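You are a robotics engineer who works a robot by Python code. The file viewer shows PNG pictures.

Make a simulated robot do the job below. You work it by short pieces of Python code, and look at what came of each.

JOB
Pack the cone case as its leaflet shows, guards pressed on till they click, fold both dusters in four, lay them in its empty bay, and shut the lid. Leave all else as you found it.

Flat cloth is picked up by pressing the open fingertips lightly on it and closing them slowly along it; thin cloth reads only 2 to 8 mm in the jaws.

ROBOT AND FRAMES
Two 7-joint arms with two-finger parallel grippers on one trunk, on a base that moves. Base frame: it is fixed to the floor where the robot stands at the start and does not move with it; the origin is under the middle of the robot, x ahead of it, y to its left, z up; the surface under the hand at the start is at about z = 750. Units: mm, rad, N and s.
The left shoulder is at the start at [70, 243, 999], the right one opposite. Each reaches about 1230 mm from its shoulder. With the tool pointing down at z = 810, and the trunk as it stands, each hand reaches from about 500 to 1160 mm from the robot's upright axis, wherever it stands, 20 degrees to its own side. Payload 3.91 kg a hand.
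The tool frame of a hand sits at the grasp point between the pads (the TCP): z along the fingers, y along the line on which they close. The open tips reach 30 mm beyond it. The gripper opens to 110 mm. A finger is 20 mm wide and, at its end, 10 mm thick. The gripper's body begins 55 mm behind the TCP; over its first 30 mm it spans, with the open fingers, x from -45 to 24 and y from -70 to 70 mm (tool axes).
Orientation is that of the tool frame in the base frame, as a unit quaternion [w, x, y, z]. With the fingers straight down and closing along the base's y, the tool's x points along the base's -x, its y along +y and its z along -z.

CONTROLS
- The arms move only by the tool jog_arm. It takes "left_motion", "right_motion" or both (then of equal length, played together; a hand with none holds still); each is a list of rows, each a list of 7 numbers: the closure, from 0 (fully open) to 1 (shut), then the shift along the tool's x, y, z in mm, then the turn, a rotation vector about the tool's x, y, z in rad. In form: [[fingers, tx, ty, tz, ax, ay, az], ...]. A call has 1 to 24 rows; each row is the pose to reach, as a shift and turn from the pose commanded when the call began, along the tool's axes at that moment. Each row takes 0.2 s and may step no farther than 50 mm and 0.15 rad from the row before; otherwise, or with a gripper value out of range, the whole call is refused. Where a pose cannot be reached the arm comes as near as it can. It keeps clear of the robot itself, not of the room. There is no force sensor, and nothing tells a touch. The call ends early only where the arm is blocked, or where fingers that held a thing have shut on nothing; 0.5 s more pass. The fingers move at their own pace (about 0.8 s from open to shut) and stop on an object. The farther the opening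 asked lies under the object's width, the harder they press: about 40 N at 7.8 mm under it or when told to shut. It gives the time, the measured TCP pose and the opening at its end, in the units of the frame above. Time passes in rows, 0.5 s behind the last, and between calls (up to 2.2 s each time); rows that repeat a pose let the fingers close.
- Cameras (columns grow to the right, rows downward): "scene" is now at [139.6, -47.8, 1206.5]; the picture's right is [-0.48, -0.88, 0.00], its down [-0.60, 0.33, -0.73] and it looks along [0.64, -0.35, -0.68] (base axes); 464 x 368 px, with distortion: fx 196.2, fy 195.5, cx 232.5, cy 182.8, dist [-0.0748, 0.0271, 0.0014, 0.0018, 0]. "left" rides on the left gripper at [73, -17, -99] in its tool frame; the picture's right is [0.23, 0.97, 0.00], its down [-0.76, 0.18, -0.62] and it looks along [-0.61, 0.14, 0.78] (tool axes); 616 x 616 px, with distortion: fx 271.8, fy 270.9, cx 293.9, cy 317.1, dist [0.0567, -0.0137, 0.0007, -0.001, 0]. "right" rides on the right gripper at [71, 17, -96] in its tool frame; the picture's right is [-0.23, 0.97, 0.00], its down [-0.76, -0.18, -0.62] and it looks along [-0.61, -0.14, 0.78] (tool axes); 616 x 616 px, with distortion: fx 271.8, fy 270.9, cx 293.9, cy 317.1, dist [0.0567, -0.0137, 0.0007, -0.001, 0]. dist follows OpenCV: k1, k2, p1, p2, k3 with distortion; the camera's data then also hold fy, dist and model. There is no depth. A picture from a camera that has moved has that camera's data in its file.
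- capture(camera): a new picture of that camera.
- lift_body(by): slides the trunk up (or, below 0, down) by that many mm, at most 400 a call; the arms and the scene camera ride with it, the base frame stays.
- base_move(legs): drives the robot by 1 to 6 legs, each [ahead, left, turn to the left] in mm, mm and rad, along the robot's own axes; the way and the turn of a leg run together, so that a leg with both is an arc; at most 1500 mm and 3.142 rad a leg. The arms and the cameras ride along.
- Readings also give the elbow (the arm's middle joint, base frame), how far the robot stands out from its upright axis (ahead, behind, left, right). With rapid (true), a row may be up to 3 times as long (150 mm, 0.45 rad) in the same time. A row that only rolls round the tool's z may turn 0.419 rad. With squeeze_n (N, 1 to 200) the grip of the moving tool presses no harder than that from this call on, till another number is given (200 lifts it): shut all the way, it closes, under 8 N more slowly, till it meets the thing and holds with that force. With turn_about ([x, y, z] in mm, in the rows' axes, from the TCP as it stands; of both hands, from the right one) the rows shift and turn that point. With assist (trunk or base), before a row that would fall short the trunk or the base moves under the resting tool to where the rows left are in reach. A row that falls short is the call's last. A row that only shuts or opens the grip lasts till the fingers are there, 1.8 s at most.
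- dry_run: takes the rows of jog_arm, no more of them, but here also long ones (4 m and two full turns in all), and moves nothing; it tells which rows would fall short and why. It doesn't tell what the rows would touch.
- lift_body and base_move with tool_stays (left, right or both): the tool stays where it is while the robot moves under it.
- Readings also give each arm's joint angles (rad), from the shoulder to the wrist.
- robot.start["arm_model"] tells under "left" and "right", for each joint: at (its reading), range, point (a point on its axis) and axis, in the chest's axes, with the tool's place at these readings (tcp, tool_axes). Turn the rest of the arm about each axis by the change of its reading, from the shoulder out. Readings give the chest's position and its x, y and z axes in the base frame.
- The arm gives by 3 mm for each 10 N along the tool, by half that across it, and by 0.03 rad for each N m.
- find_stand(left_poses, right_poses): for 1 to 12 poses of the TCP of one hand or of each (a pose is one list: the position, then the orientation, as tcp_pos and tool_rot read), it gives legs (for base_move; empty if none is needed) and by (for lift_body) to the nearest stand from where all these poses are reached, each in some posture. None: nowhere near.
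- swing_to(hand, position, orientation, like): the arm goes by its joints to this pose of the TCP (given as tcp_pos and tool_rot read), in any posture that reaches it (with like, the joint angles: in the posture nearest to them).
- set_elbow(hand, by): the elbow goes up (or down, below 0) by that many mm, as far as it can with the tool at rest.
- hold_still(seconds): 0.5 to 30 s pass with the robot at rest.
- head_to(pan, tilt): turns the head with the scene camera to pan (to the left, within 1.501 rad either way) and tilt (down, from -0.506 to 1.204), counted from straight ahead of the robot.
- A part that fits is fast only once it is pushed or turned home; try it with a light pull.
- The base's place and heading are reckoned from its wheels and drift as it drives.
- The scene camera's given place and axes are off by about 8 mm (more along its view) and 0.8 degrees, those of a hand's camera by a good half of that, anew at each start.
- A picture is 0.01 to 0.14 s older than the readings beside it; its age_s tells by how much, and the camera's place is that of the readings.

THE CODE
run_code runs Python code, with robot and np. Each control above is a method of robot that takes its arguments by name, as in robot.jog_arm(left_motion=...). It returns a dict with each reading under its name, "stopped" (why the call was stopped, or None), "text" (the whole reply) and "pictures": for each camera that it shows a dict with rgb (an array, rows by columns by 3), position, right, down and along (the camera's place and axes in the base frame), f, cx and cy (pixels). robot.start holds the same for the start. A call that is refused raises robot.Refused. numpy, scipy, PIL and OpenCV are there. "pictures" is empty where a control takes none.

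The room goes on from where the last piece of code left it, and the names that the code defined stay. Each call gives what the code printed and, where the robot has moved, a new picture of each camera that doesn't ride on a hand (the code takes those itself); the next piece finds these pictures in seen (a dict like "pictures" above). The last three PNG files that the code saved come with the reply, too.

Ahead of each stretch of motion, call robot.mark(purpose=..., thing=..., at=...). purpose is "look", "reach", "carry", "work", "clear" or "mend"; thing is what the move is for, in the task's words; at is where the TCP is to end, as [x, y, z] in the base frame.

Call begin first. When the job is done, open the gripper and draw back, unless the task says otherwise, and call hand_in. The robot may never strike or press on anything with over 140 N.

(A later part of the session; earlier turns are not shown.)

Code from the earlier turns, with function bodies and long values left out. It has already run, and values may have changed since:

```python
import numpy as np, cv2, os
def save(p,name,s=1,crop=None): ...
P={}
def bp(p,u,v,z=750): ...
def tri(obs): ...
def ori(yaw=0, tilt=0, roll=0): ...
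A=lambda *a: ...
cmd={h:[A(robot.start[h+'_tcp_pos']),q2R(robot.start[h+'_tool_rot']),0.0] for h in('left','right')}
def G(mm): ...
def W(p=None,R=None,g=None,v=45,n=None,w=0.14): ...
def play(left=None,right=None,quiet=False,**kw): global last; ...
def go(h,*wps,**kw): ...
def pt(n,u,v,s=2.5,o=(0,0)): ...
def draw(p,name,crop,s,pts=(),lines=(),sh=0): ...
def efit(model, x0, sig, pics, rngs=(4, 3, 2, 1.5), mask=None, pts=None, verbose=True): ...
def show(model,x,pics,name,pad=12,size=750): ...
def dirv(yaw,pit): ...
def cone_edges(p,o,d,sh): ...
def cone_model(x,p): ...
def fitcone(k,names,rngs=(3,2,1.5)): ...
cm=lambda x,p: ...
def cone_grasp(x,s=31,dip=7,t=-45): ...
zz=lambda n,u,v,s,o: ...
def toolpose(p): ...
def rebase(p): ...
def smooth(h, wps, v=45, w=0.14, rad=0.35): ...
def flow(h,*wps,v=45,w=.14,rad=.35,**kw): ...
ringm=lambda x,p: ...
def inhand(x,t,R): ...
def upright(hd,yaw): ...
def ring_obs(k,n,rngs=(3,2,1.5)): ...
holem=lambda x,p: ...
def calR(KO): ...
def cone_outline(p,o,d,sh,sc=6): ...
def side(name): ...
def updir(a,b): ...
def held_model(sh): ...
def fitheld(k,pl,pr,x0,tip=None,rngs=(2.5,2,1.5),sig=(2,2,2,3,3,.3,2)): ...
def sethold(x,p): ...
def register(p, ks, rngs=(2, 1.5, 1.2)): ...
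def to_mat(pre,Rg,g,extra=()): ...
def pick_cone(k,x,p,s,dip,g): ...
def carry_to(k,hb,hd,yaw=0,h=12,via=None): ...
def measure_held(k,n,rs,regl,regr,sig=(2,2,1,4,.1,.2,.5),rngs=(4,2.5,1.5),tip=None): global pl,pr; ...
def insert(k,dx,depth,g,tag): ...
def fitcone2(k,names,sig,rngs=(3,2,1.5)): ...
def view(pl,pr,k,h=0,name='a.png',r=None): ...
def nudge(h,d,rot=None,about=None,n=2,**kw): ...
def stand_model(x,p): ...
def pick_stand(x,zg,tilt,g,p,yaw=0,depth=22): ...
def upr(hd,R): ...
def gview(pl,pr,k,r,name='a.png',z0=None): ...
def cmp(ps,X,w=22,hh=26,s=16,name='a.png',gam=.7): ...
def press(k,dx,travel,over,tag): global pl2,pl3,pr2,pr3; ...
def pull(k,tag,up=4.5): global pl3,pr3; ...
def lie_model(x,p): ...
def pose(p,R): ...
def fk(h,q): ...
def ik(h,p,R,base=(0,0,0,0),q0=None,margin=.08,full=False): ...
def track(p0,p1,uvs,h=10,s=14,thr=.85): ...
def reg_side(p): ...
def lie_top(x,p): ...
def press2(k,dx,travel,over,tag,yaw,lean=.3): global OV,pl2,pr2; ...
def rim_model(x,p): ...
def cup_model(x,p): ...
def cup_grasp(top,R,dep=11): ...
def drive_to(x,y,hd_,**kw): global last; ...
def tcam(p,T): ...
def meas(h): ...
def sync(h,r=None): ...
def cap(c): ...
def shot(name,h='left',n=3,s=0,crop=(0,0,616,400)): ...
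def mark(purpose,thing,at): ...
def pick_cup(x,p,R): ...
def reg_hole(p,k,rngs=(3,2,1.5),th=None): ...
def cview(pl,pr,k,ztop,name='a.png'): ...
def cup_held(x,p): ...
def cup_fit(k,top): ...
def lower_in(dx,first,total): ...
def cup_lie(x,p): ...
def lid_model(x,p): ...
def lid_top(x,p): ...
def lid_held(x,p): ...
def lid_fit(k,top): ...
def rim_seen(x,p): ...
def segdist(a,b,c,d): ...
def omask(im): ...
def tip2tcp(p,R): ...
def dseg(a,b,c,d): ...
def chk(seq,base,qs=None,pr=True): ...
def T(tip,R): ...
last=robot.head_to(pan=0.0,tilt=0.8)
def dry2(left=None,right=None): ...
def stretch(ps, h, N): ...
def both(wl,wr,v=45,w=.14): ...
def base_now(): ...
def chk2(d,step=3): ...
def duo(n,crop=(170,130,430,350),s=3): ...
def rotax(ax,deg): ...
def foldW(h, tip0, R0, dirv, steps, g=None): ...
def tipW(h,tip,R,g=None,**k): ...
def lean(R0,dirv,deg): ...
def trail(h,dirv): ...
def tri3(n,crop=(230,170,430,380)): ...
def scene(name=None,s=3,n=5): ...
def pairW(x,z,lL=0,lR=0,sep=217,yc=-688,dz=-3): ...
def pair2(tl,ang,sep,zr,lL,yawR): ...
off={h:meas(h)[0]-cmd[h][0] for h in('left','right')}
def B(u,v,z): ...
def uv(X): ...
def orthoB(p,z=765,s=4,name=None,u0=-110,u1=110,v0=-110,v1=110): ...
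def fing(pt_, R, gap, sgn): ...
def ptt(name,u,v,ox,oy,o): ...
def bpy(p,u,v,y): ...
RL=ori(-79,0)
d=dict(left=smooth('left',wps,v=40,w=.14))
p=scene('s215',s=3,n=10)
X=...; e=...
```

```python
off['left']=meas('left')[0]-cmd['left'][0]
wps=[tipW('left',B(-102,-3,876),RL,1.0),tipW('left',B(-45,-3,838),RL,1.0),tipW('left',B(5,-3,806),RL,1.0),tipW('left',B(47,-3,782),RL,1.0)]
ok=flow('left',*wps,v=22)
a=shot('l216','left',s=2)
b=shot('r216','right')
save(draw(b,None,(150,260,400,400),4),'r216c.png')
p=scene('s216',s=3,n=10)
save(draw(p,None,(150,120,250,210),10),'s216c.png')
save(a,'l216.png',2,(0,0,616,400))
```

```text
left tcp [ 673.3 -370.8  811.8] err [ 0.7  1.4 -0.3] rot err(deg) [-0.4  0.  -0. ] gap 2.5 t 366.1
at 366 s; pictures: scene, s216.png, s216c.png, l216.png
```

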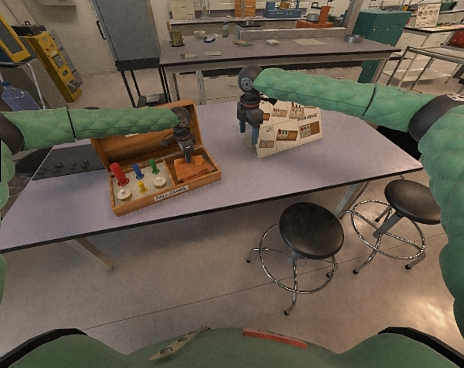

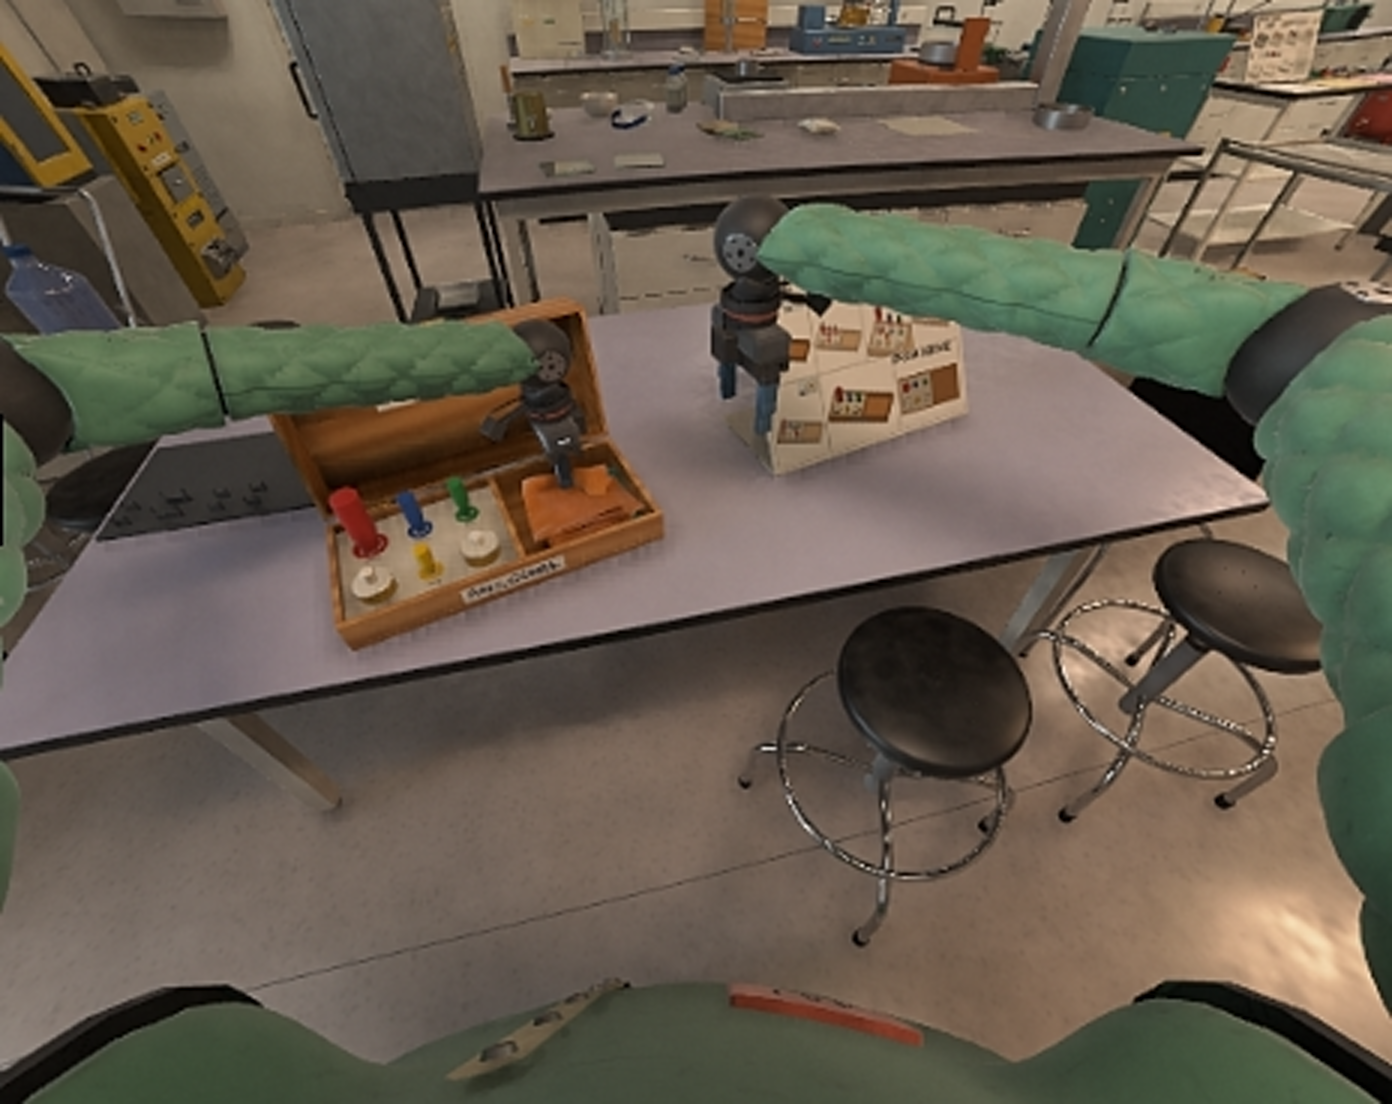

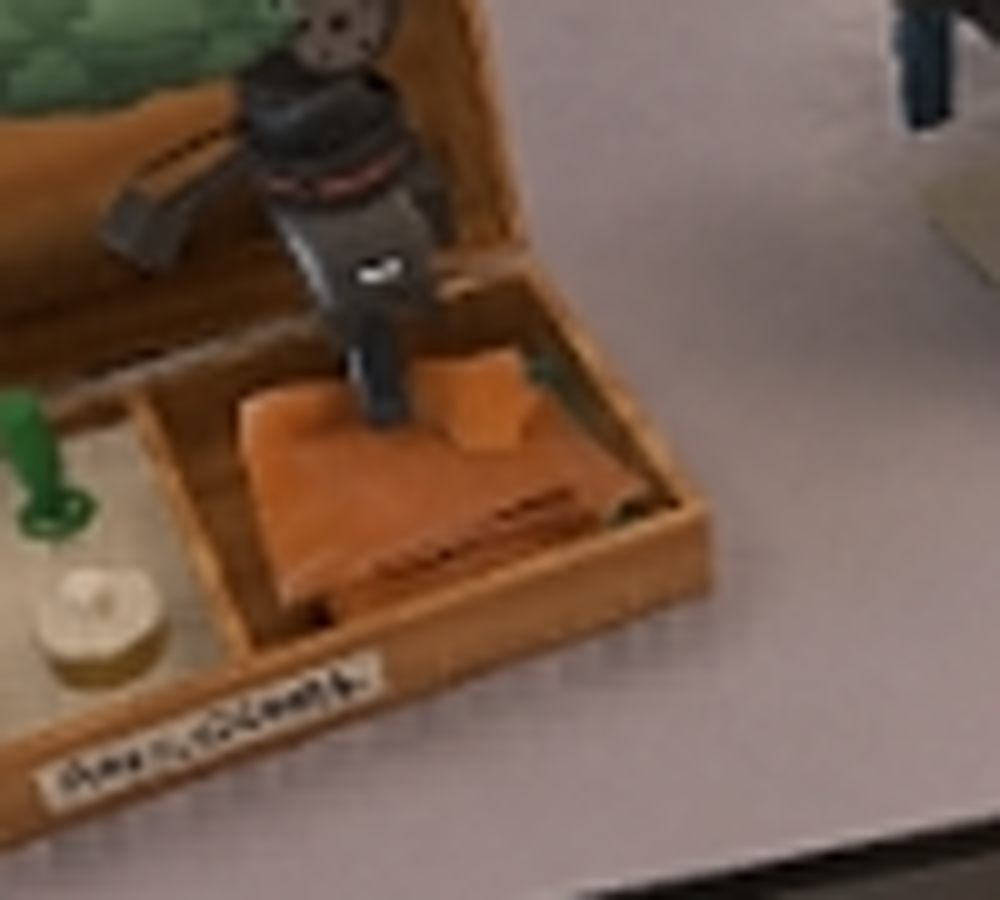

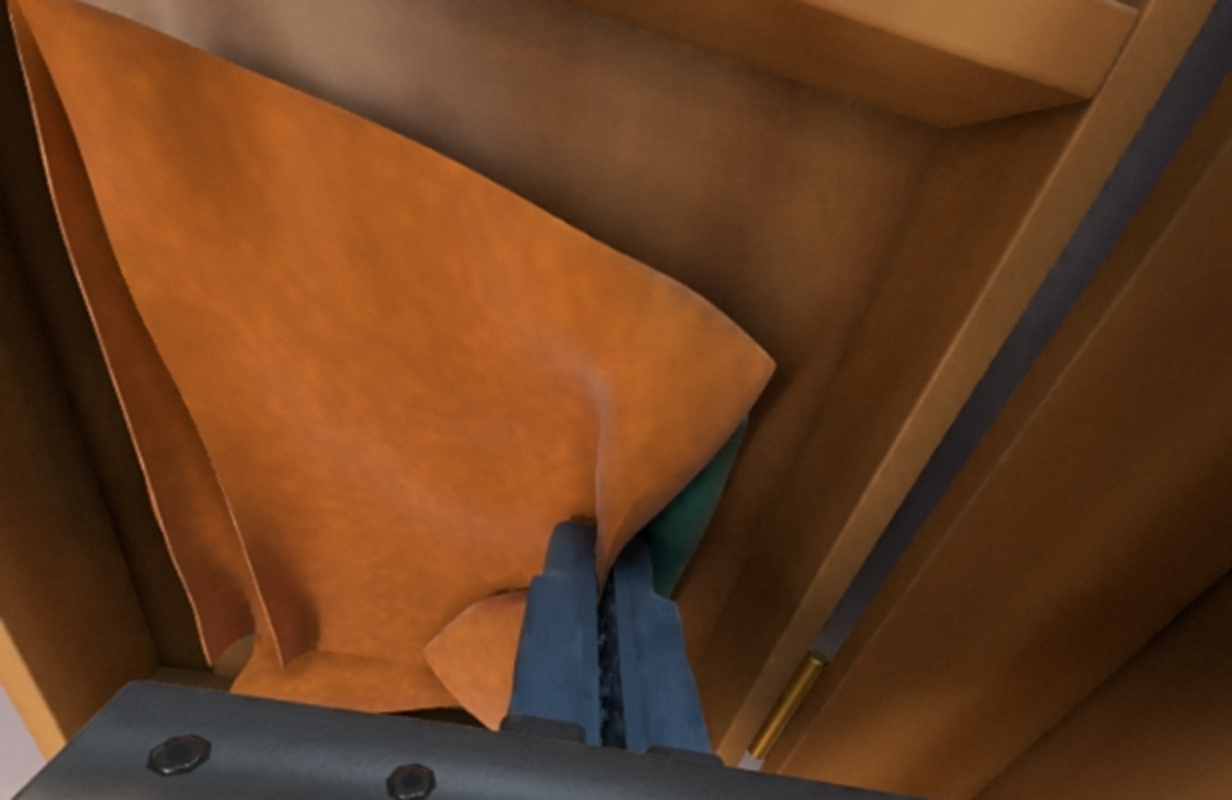

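```python
mark('clear','orange duster',B(5,5,885))
ok=go('left',tipW('left',B(50,-3,779),RL,G(22),n=2),tipW('left',B(50,-3,781),RL,G(48),n=2),tipW('left',B(42,-3,815),RL,G(52),n=2),tipW('left',B(5,5,860),RL,G(70),n=3))
a=shot('l217','left')
p=scene('s217',s=3,n=10)
save(draw(p,None,(150,120,250,210),10),'s217c.png')
save(a,'l217.png',2,(0,0,616,400))
b=shot('r217','right')
save(draw(b,None,(150,260,400,400),4),'r217c.png')
```

```text
left tcp [ 631.1 -371.6  889.8] err [ 1.2  0.8 -0.3] rot err(deg) [-0.2  0.1 -0. ] gap 69.6 t 368.4
at 368 s; pictures: scene, s217c.png, l217.png, r217c.png
```

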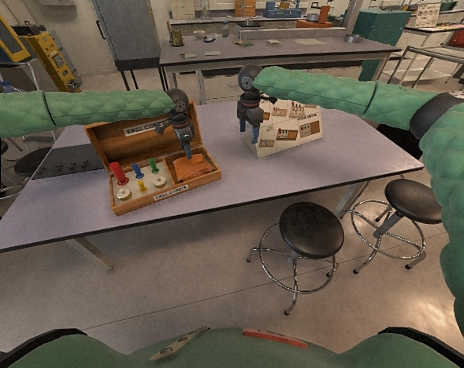

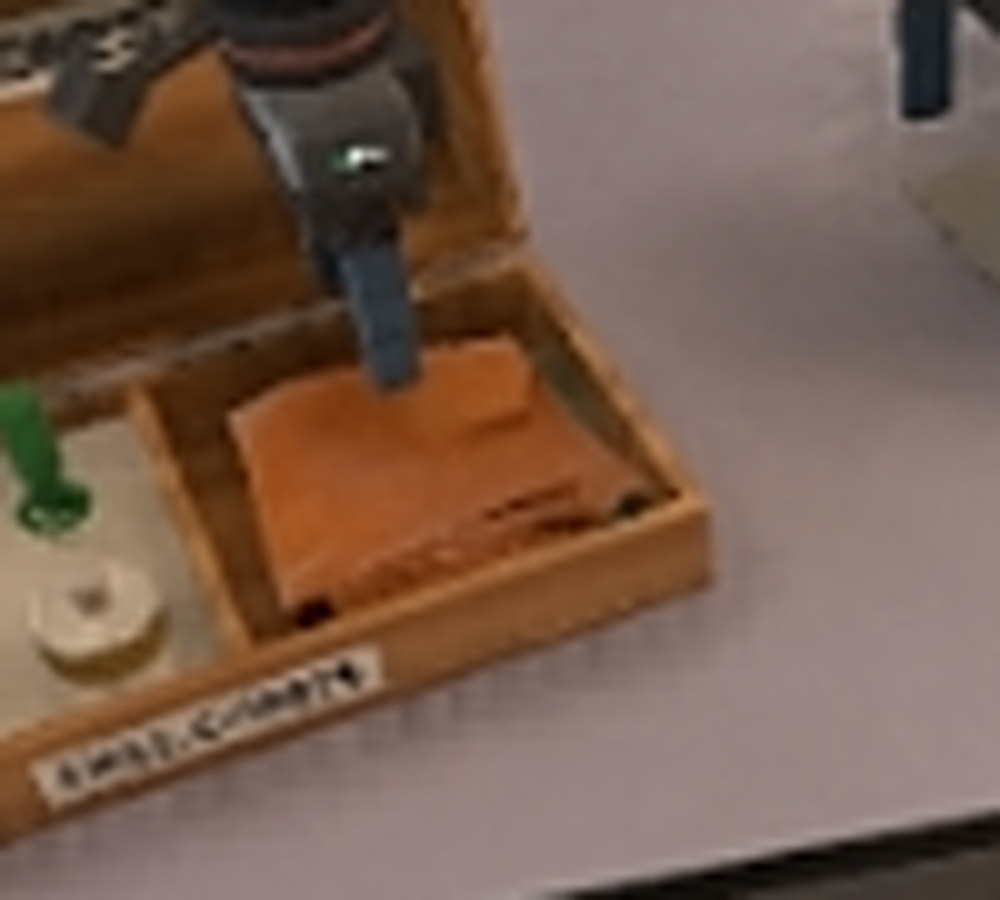

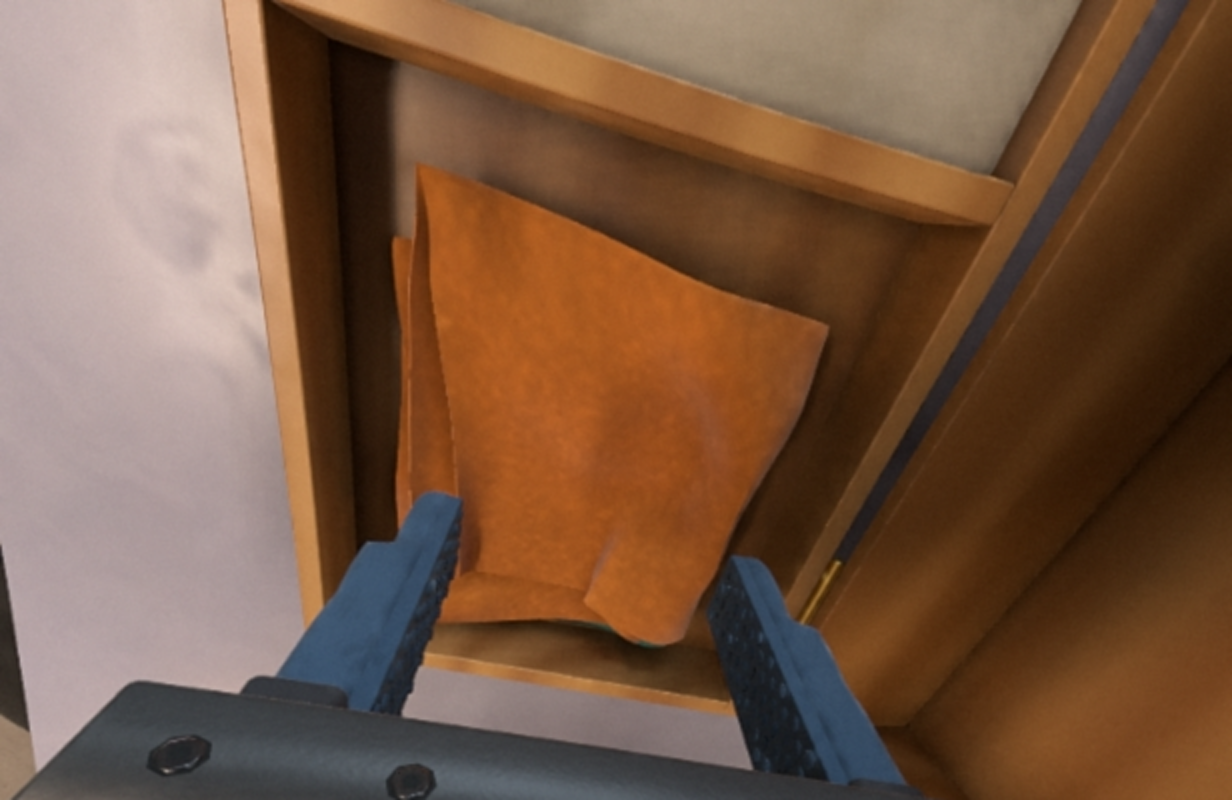

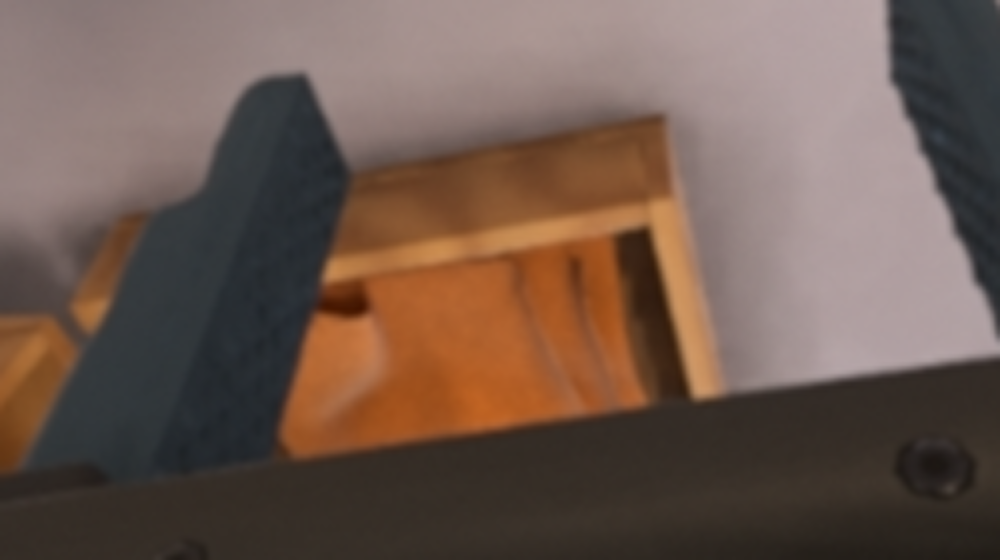

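```python
a=shot('l218','left',n=5)
save(draw(a,None,(180,220,400,350),6),'l218c.png')
for nm,(h,s) in dict(pleat=((585,600),(530,415)),spineR=((672,643),(505,338)),spineL=((828,325),(230,413)),freeL=((418,165),(283,605))).items():
    X,e=tri([pt('l217',*h,2,(0,0)),pt('s217',*s,10,(150,120))]);print(nm,uv(X),e)
X,e=tri([pt('l217',585,600,2,(0,0)),pt('r217',372,315,4,(150,260))]);print('pleat',uv(X),e)
orthoB(a,z=778,name='o218.png');
```

```text
pleat [ 18.5 -64.4 775.3] [0.7, 0.7]
spineR [ 61.8 -70.  788. ] [0.3, 0.3]
spineL [ 67.4  62.5 788.5] [2.4, 2.4]
freeL [-59.6  72.8 786.6] [0.9, 0.9]
pleat [ 17.6 -59.9 780.9] [0.2, 0.2]
at 368 s; pictures: l218c.png, o218.png
```

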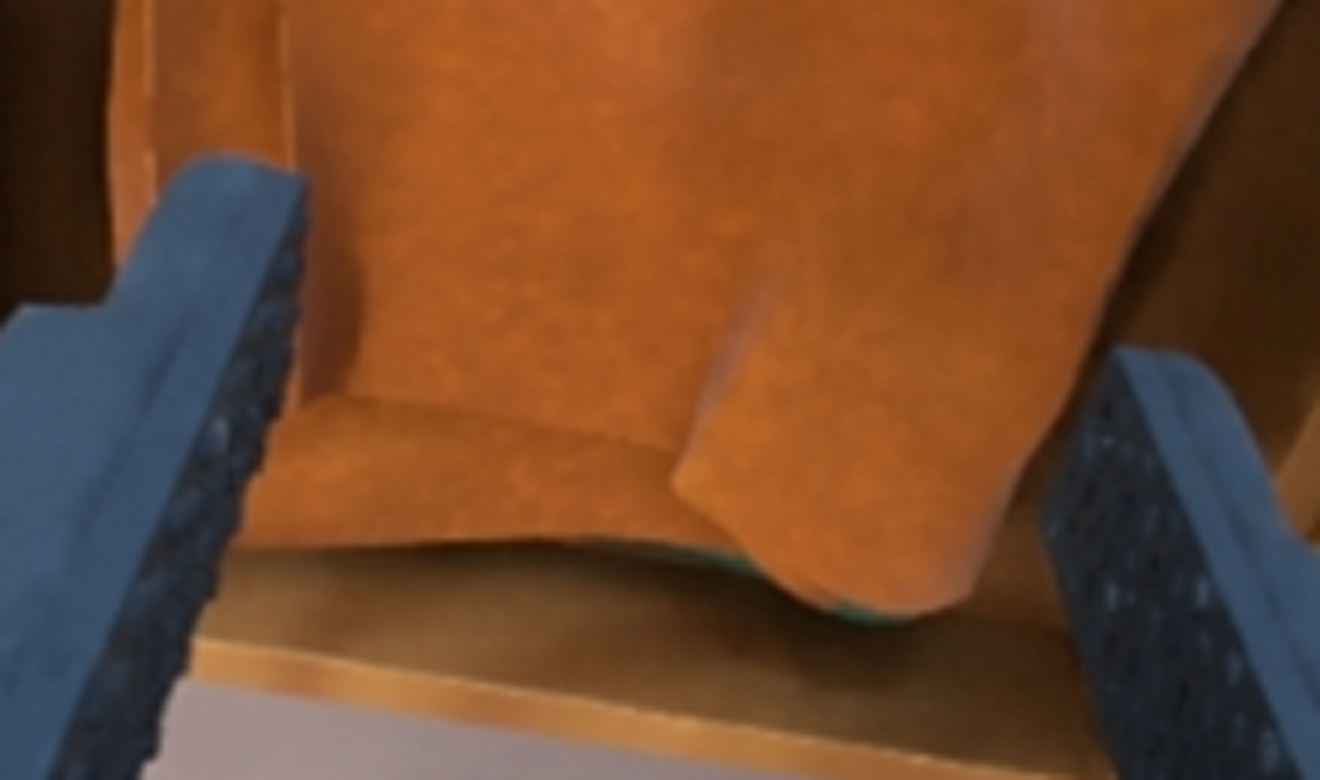

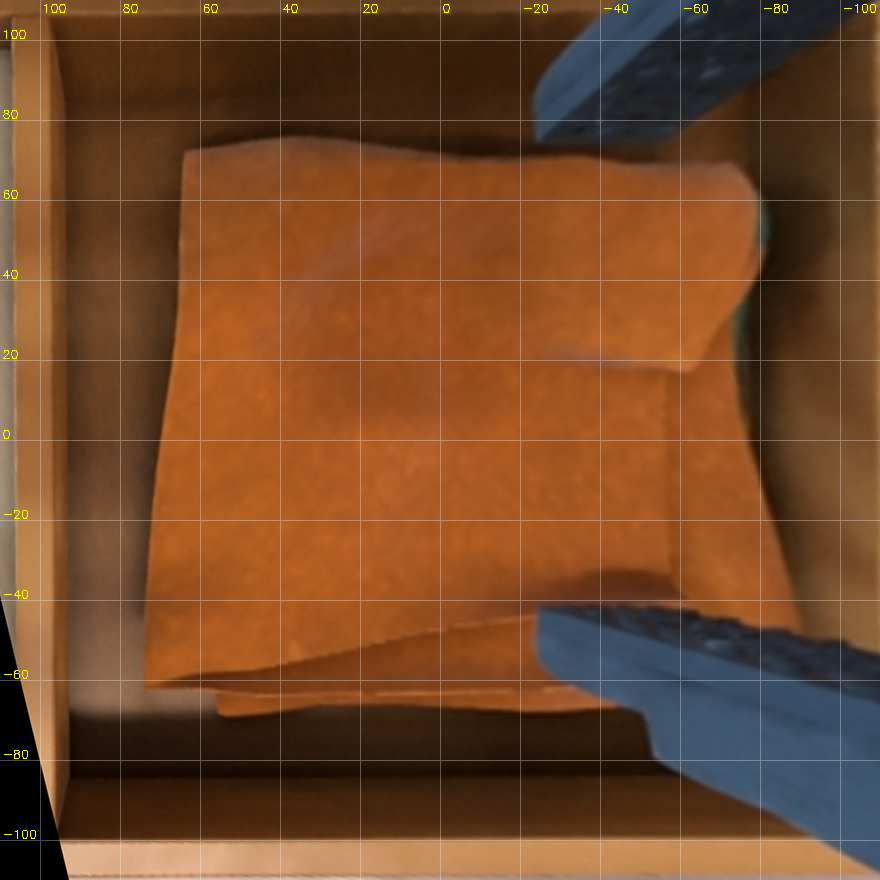

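```python
e1=[pt('r204',232,523,2,(0,0)),pt('r207',82,515,2,(0,0)),pt('l216',755,757,2,(0,0))]
e2=[pt('r204',333,658,2,(0,0)),pt('r207',193,638,2,(0,0)),pt('l216',820,658,2,(0,0)),pt('l217',835,562,2,(0,0))]
for e in(e1,e2):
    X,r=tri(e);print(uv(X),r)
print(uv([770,-266.6+5,1025.8]),uv([754.2,-214.6+5,1024.7]))
print([uv(A(q)+A([0,5,0])) for q in[(676,-34,802),(714,-27,999),(802,-11,981),(756,-464,802),(793,-457,999)]])
print(last['text'])
```

```text
[108.5 -46.7 800.4] [0.6, 0.4, 0.4]
[107.8  -6.9 800.1] [0.6, 0.8, 1.2, 1.9]
[ 162.6   87.  1025.8] [ 157.   141.  1024.7]
[array([114.7, 333.2, 802. ]), array([153.3, 332.9, 999. ]), array([242.8, 331.8, 981. ]), array([ 111.2, -104.1,  802. ]), array([ 148.8, -104.3,  999. ])]
time: 368.4
left_tcp_pos: [636.8, -363.6, 889.8]
left_tool_rot: [0.001, 0.632, 0.775, -0.002]
left_finger_gap: 69.6
left_joint angles: [1.644, 0.75, -1.801, 1.772, 1.58, -1.374, -0.093]
left_elbow: [447.0, 98.0, 1182.0]
right_tcp_pos: [579.5, -610.8, 960.0]
right_tool_rot: [0.001, 0.775, -0.632, 0.003]
right_finger_gap: 80.8
right_joint angles: [1.555, 0.569, -1.55, 1.707, 1.545, -1.581, -0.897]
right_elbow: [219.0, -967.0, 1153.0]
left joints allow a turn about the tool's z of: [2.793, -2.967]
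trunk travel left (down, up): [-608.0, 332.0]
robot x, y, heading: [-180.2, -340.2, -0.263]
stands out: [860.0, 270.0, 680.0, 580.0]
chest position: [-165.5, -342.8, 1158.7]
chest axes: [[0.9658, -0.2592, -0.0106], [0.2592, 0.9658, -0.0008], [0.0105, -0.002, 0.9999]]
head pan, tilt: [-0.002, 0.798]
at 368 s; pictures: none, as the robot has not moved
```

```python
HU,HZ=108.,800.
def lidpt(a_,b_,th,v):
    t=np.radians(th)
    return B(HU-a_*np.cos(t)+b_*np.sin(t),v,HZ+a_*np.sin(t)+b_*np.cos(t))
TH0=102.;PA,PB,PV=221.,8.,114.
def lidpose(th,g,back=0):
    tl=60-(60-15)*th/TH0;R=ori(11,tl)
    return [lidpt(PA,PB,th,PV)+(8-30-back)*R[:,2]-off['left'],R,g]
pre=lidpose(TH0,G(85),45)
wps=[tipW('left',B(35,55,1010),ori(-35,0),G(80)),W(*pre)]
d=dict(left=smooth('left',wps,v=45,w=.14))
arc=[lidpose(TH0,G(85))]+[lidpose(th,1.0) for th in np.linspace(TH0,0,12)[1:]]
d2=dict(left=d['left']+arc)
print(len(d['left']));dry2(**d2);chk2(d2,2)
```

```text
13
25 every row is in reach
1 | l e0 j4 1.75 j5 1.62 j6 -1.42 j7 0.08 elb [443, 99, 1196] obs 138
3 | l e0 j4 1.75 j5 1.67 j6 -1.47 j7 0.31 elb [433, 114, 1220] obs 144
5 | l e0 j4 1.74 j5 1.70 j6 -1.50 j7 0.53 elb [423, 128, 1238] obs 159
7 | l e0 j4 1.72 j5 1.67 j6 -1.50 j7 0.74 elb [414, 141, 1248] obs 164
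9 | l e0 j4 1.69 j5 1.60 j6 -1.48 j7 0.95 elb [408, 150, 1253] obs 162
11 | l e0 j4 1.65 j5 1.53 j6 -1.47 j7 1.16 elb [404, 156, 1258] obs 164
13 | l e0 j4 1.62 j5 1.48 j6 -1.42 j7 1.22 elb [408, 153, 1242] obs 120
15 | l e0 j4 1.87 j5 1.32 j6 -1.43 j7 1.42 elb [388, 182, 1246] obs 158
17 | l e0 j4 2.09 j5 1.13 j6 -1.46 j7 1.62 elb [380, 195, 1240] obs 209
19 | l e0 j4 2.25 j5 0.90 j6 -1.53 j7 1.82 elb [387, 190, 1223] obs 263
21 | l e0 j4 2.35 j5 0.64 j6 -1.63 j7 2.00 elb [406, 168, 1191] obs 315
23 | l e0 j4 2.36 j5 0.37 j6 -1.74 j7 2.14 elb [426, 134, 1146] obs 307
24 | l e0 j4 2.33 j5 0.24 j6 -1.79 j7 2.19 elb [434, 117, 1121] obs 299
at 368 s; pictures: scene
```

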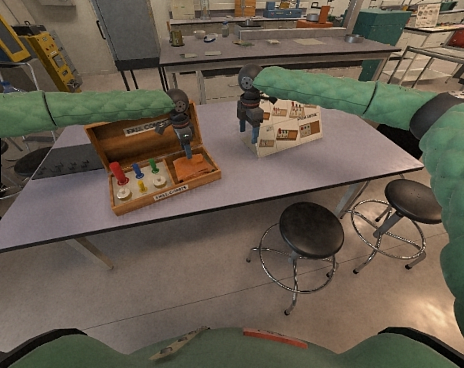

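```python
mark('reach','lid',lidpose(TH0,0)[0])
ok=play(**d)
a=shot('l219','left',s=2)
p=scene('s219',s=3,n=10)
save(draw(p,None,(80,60,250,220),7),'s219c.png')
```

```text
left tcp [ 746.3 -237.3 1078.2] err [ 0.3  1.5 -1.2] rot err(deg) [-0.3  0.3  0.2] gap 83.5 t 372.1
at 372 s; pictures: scene, l219.png, s219.png, s219c.png
```

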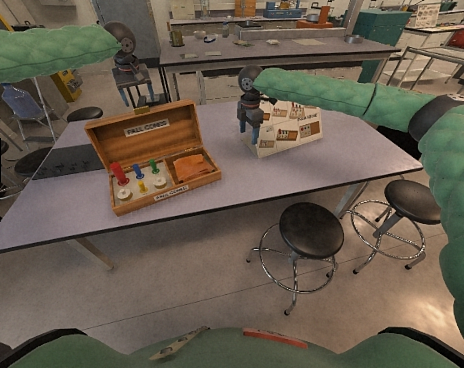

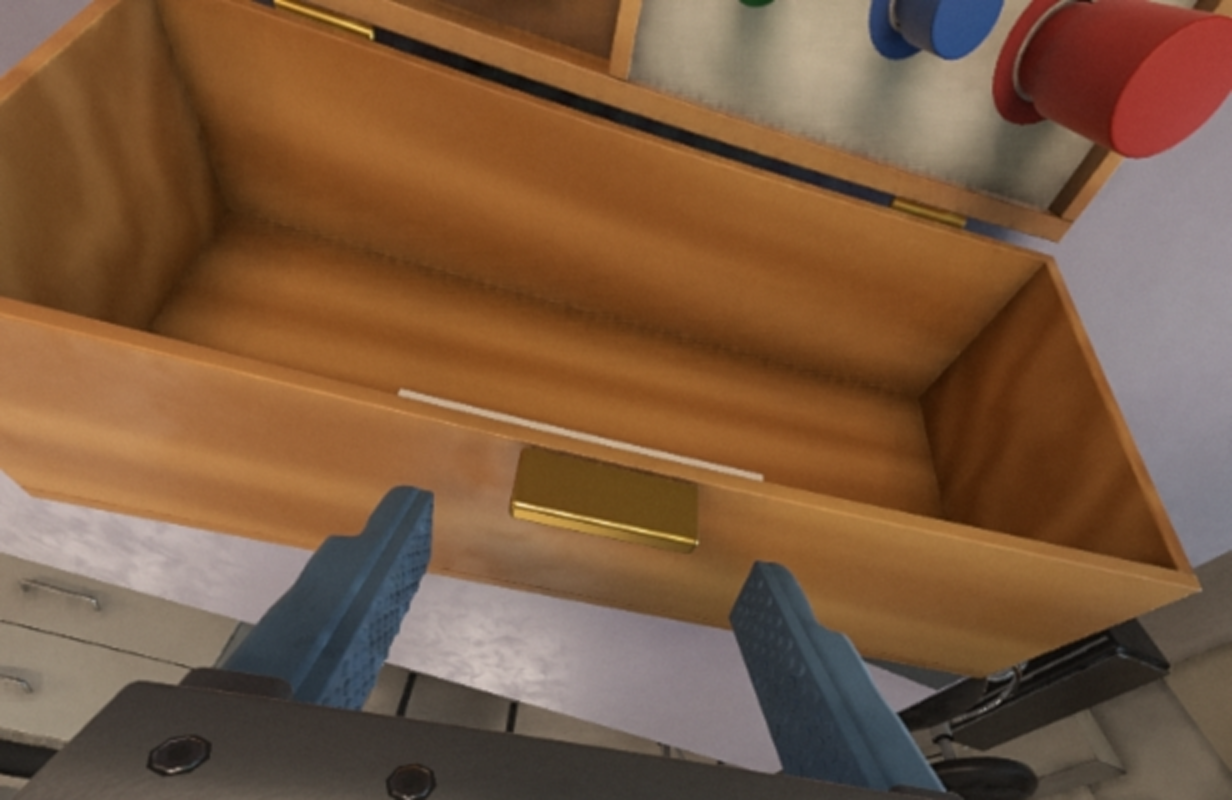

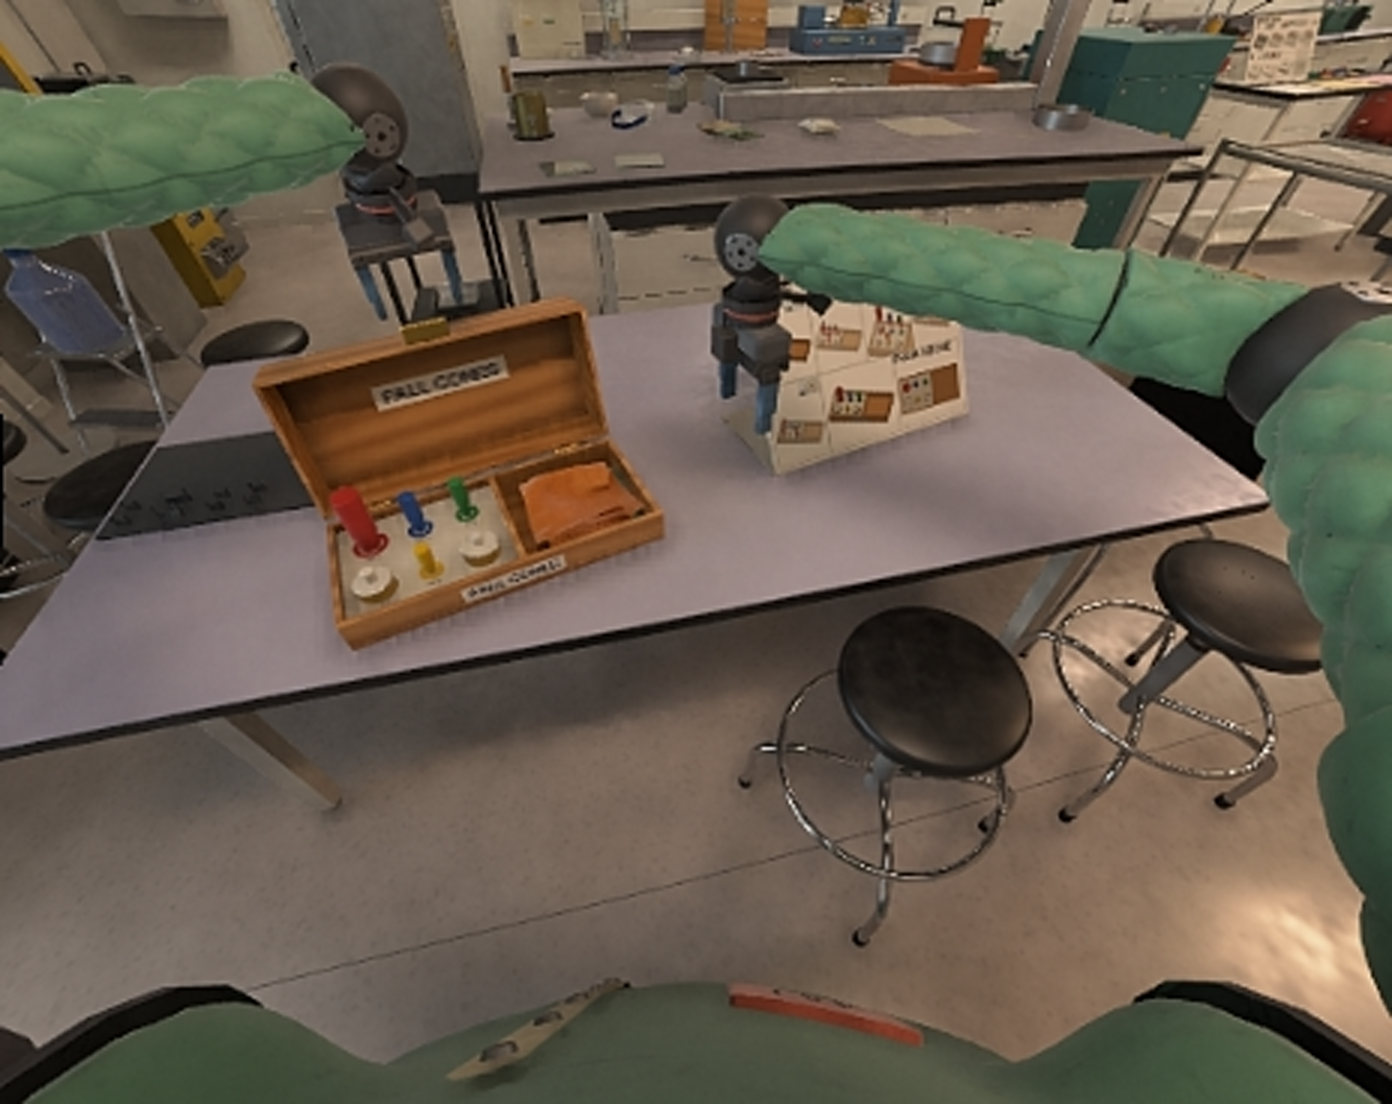

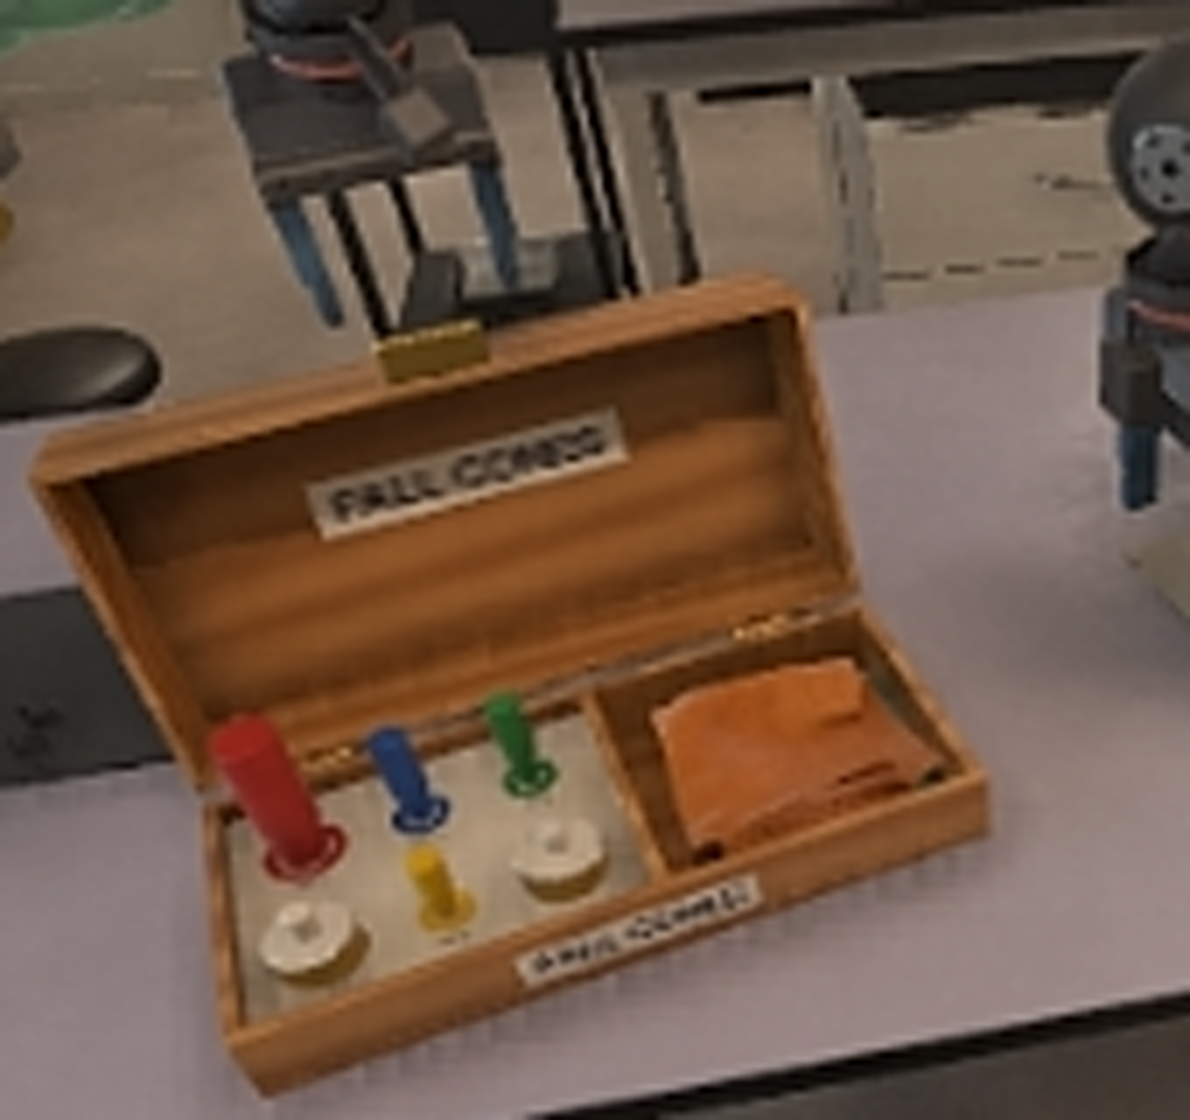

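```python
def lab(X,th=TH0):
    q=uv(X);t=np.radians(th);du=q[0]-HU;dz=q[2]-HZ
    return np.round([-du*np.cos(t)+dz*np.sin(t),du*np.sin(t)+dz*np.cos(t),q[1]],1)
for nm,q in dict(tipR=(512,501),tipL=(697,538),tipRb=(512,517),tipLb=(694,552)).items():
    print(nm,[(z,uv(bp(*pt('l219',*q,2,(0,0)),z)).tolist()) for z in(1020,1025,1030)])
for nm,q in dict(rootR=(525,446),rootL=(697,484),rimL=(1199,588),backL=(985,676),backR=(30,494)).items():
    print(nm,[(z,uv(bp(*pt('l219',*q,2,(0,0)),z)).tolist()) for z in((998,1002) if 'back' not in nm else (980,984))])
for nm,q in dict(pinR=(374,35),pinL0=(893,203),pinL1=(966,223)).items():
    print(nm,uv(bp(*pt('l219',*q,2,(0,0)),800)))
# triangulate with the earlier close view of the right camera (older frame, shift +5 in y)
def shifted(k,dv):
    q=dict(P[k]);q['position']=P[k]['position']+A(dv);P[k+'_s']=q;return k+'_s'
for dy in(0,5):
    k=shifted('z6r',[0,dy,0])
    for nm,(h,z) in dict(tipR=((512,501),(643-480,321)),tipL=((697,538),(823-480,278))).items():
        X,e=tri([pt('l219',*h,2,(0,0)),pt(k,*z,4,(90,193))]);print(dy,nm,uv(X),lab(X),e)
save(draw(P['l219'],None,(220,190,400,310),7),'l219c.png')
```

```text
tipR [(1020, [162.1, 90.5, 1020.0]), (1025, [157.9, 90.7, 1025.0]), (1030, [153.8, 91.0, 1030.0])]
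tipL [(1020, [160.6, 150.1, 1020.0]), (1025, [156.5, 148.2, 1025.0]), (1030, [152.5, 146.2, 1030.0])]
tipRb [(1020, [168.4, 91.2, 1020.0]), (1025, [164.0, 91.4, 1025.0]), (1030, [159.6, 91.6, 1030.0])]
tipLb [(1020, [166.6, 151.5, 1020.0]), (1025, [162.3, 149.5, 1025.0]), (1030, [158.0, 147.5, 1030.0])]
rootR [(998, [157.1, 91.0, 998.0]), (1002, [154.3, 91.2, 1002.0])]
rootL [(998, [156.1, 149.7, 998.0]), (1002, [153.4, 148.4, 1002.0])]
rimL [(998, [153.2, 343.2, 998.0]), (1002, [150.5, 336.9, 1002.0])]
backL [(980, [243.2, 343.9, 980.0]), (984, [238.8, 338.3, 984.0])]
backR [(980, [247.5, -102.2, 980.0]), (984, [243.0, -97.7, 984.0])]
pinR [110.   -6.8 800. ]
pinL0 [108.3 246.1 800. ]
pinL1 [107.5 286.5 800. ]
0 tipR [ 162.8   87.9 1023.8] [230.3   7.1  87.9] [4.0, 4.0]
0 tipL [ 161.2  146.6 1023.8] [230.    5.5 146.6] [3.9, 3.9]
5 tipR [ 161.    88.9 1024.4] [230.5   5.2  88.9] [2.6, 2.6]
5 tipL [ 159.7  147.1 1024.2] [230.    4.  147.1] [2.6, 2.6]
at 372 s; pictures: l219c.png
```

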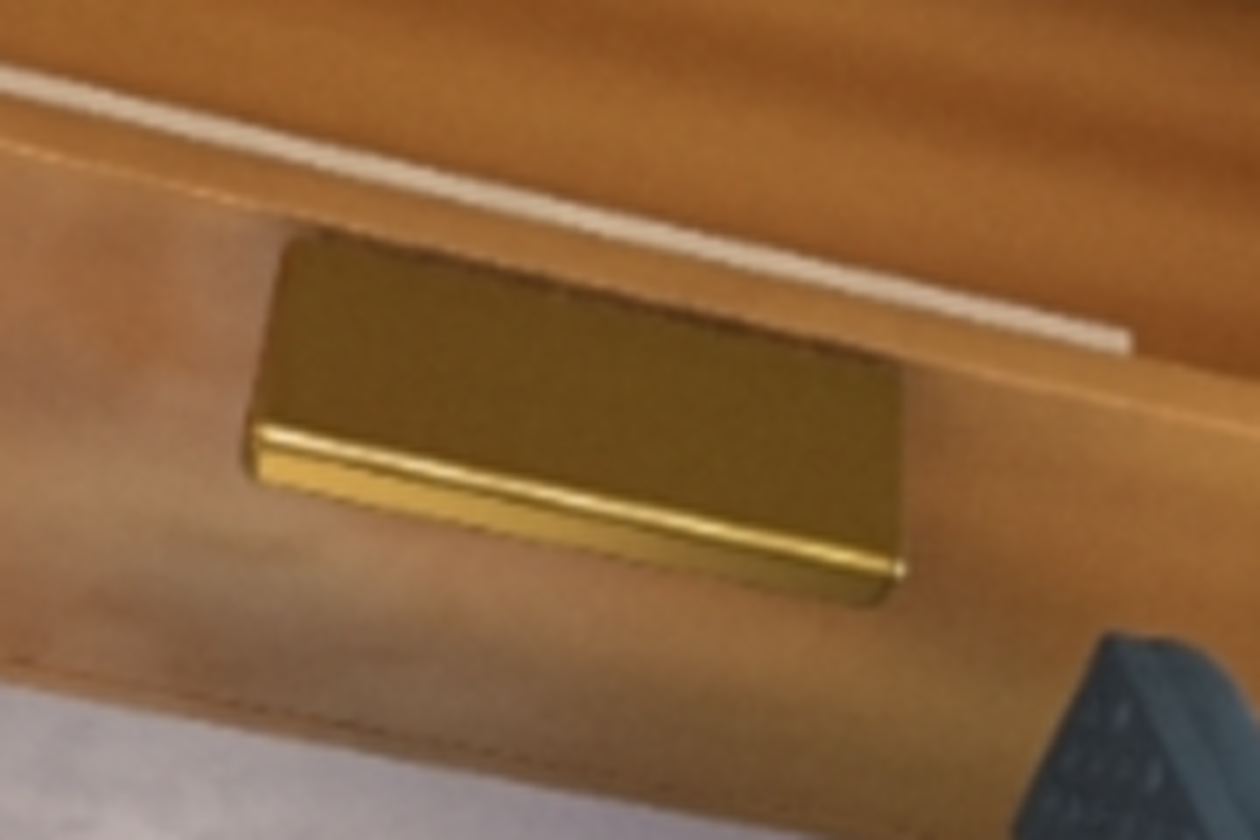

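```python
PA,PB,PV=221.,6.,119.5
off['left']=meas('left')[0]-cmd['left'][0]
g0=lidpose(TH0,G(70))
mark('reach','lid',g0[0])
ok=go('left',W(*lidpose(TH0,G(78),18),n=2),W(*g0,n=2),W(g=1.0,n=1),squeeze_n=20)
a=shot('l220','left',s=2)
```

```text
left tcp [ 755.2 -231.  1036.3] err [ 0.   1.7 -1. ] rot err(deg) [ 0.1 -0.1  0.3] gap 59.8 t 374.0
at 374 s; pictures: scene, l220.png
```

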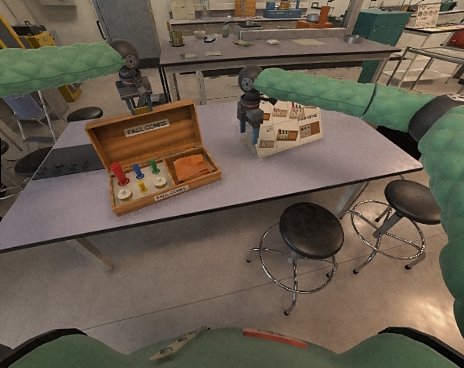

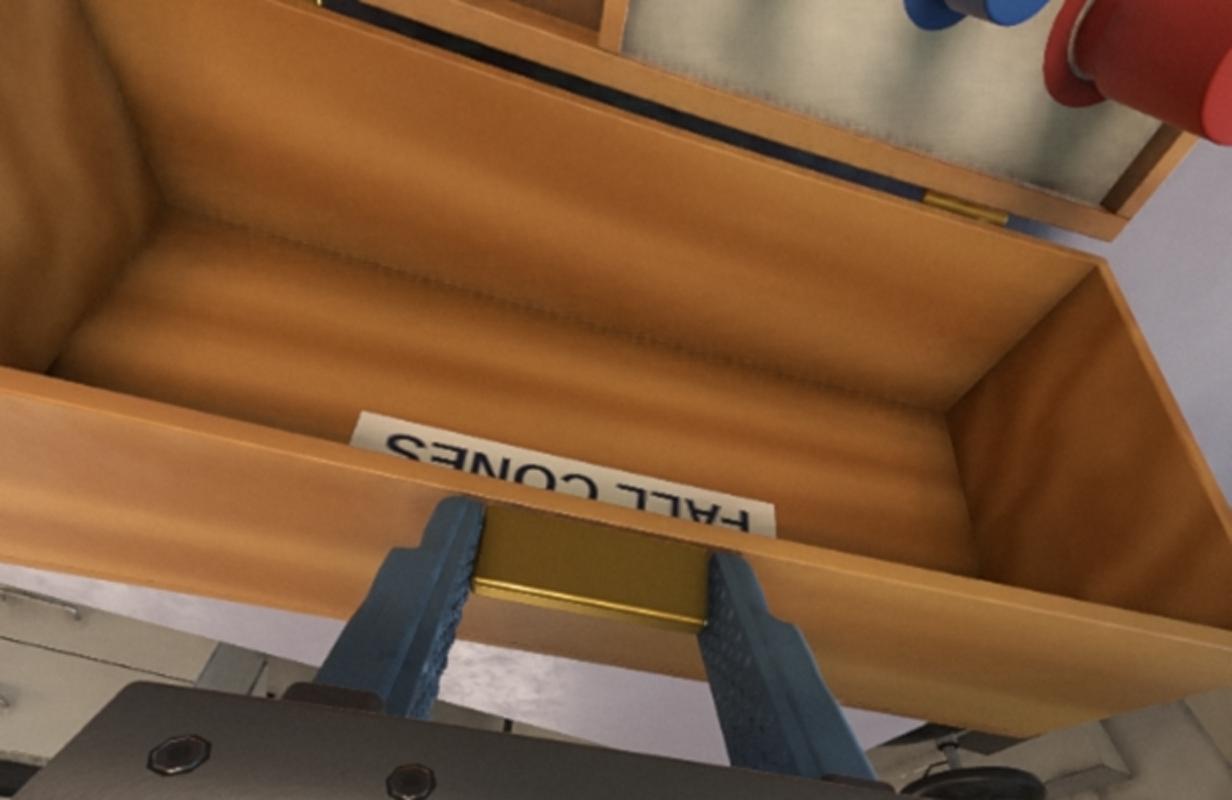

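```python
mark('work','lid',lidpose(0,1)[0])
ths=TH0-np.cumsum([3,6,8,8,8,8,8,8,5.])
ok=play(left=[lidpose(t,1.0) for t in ths])
a=shot('l221','left',s=2)
p=scene('s221',s=3,n=6)
```

```text
left tcp [ 532.  -275.6  964.2] err [-1.   0.4  0.1] rot err(deg) [-0.  -0.2  0.2] gap 59.8 t 376.3
at 376 s; pictures: scene, l221.png, s221.png
```

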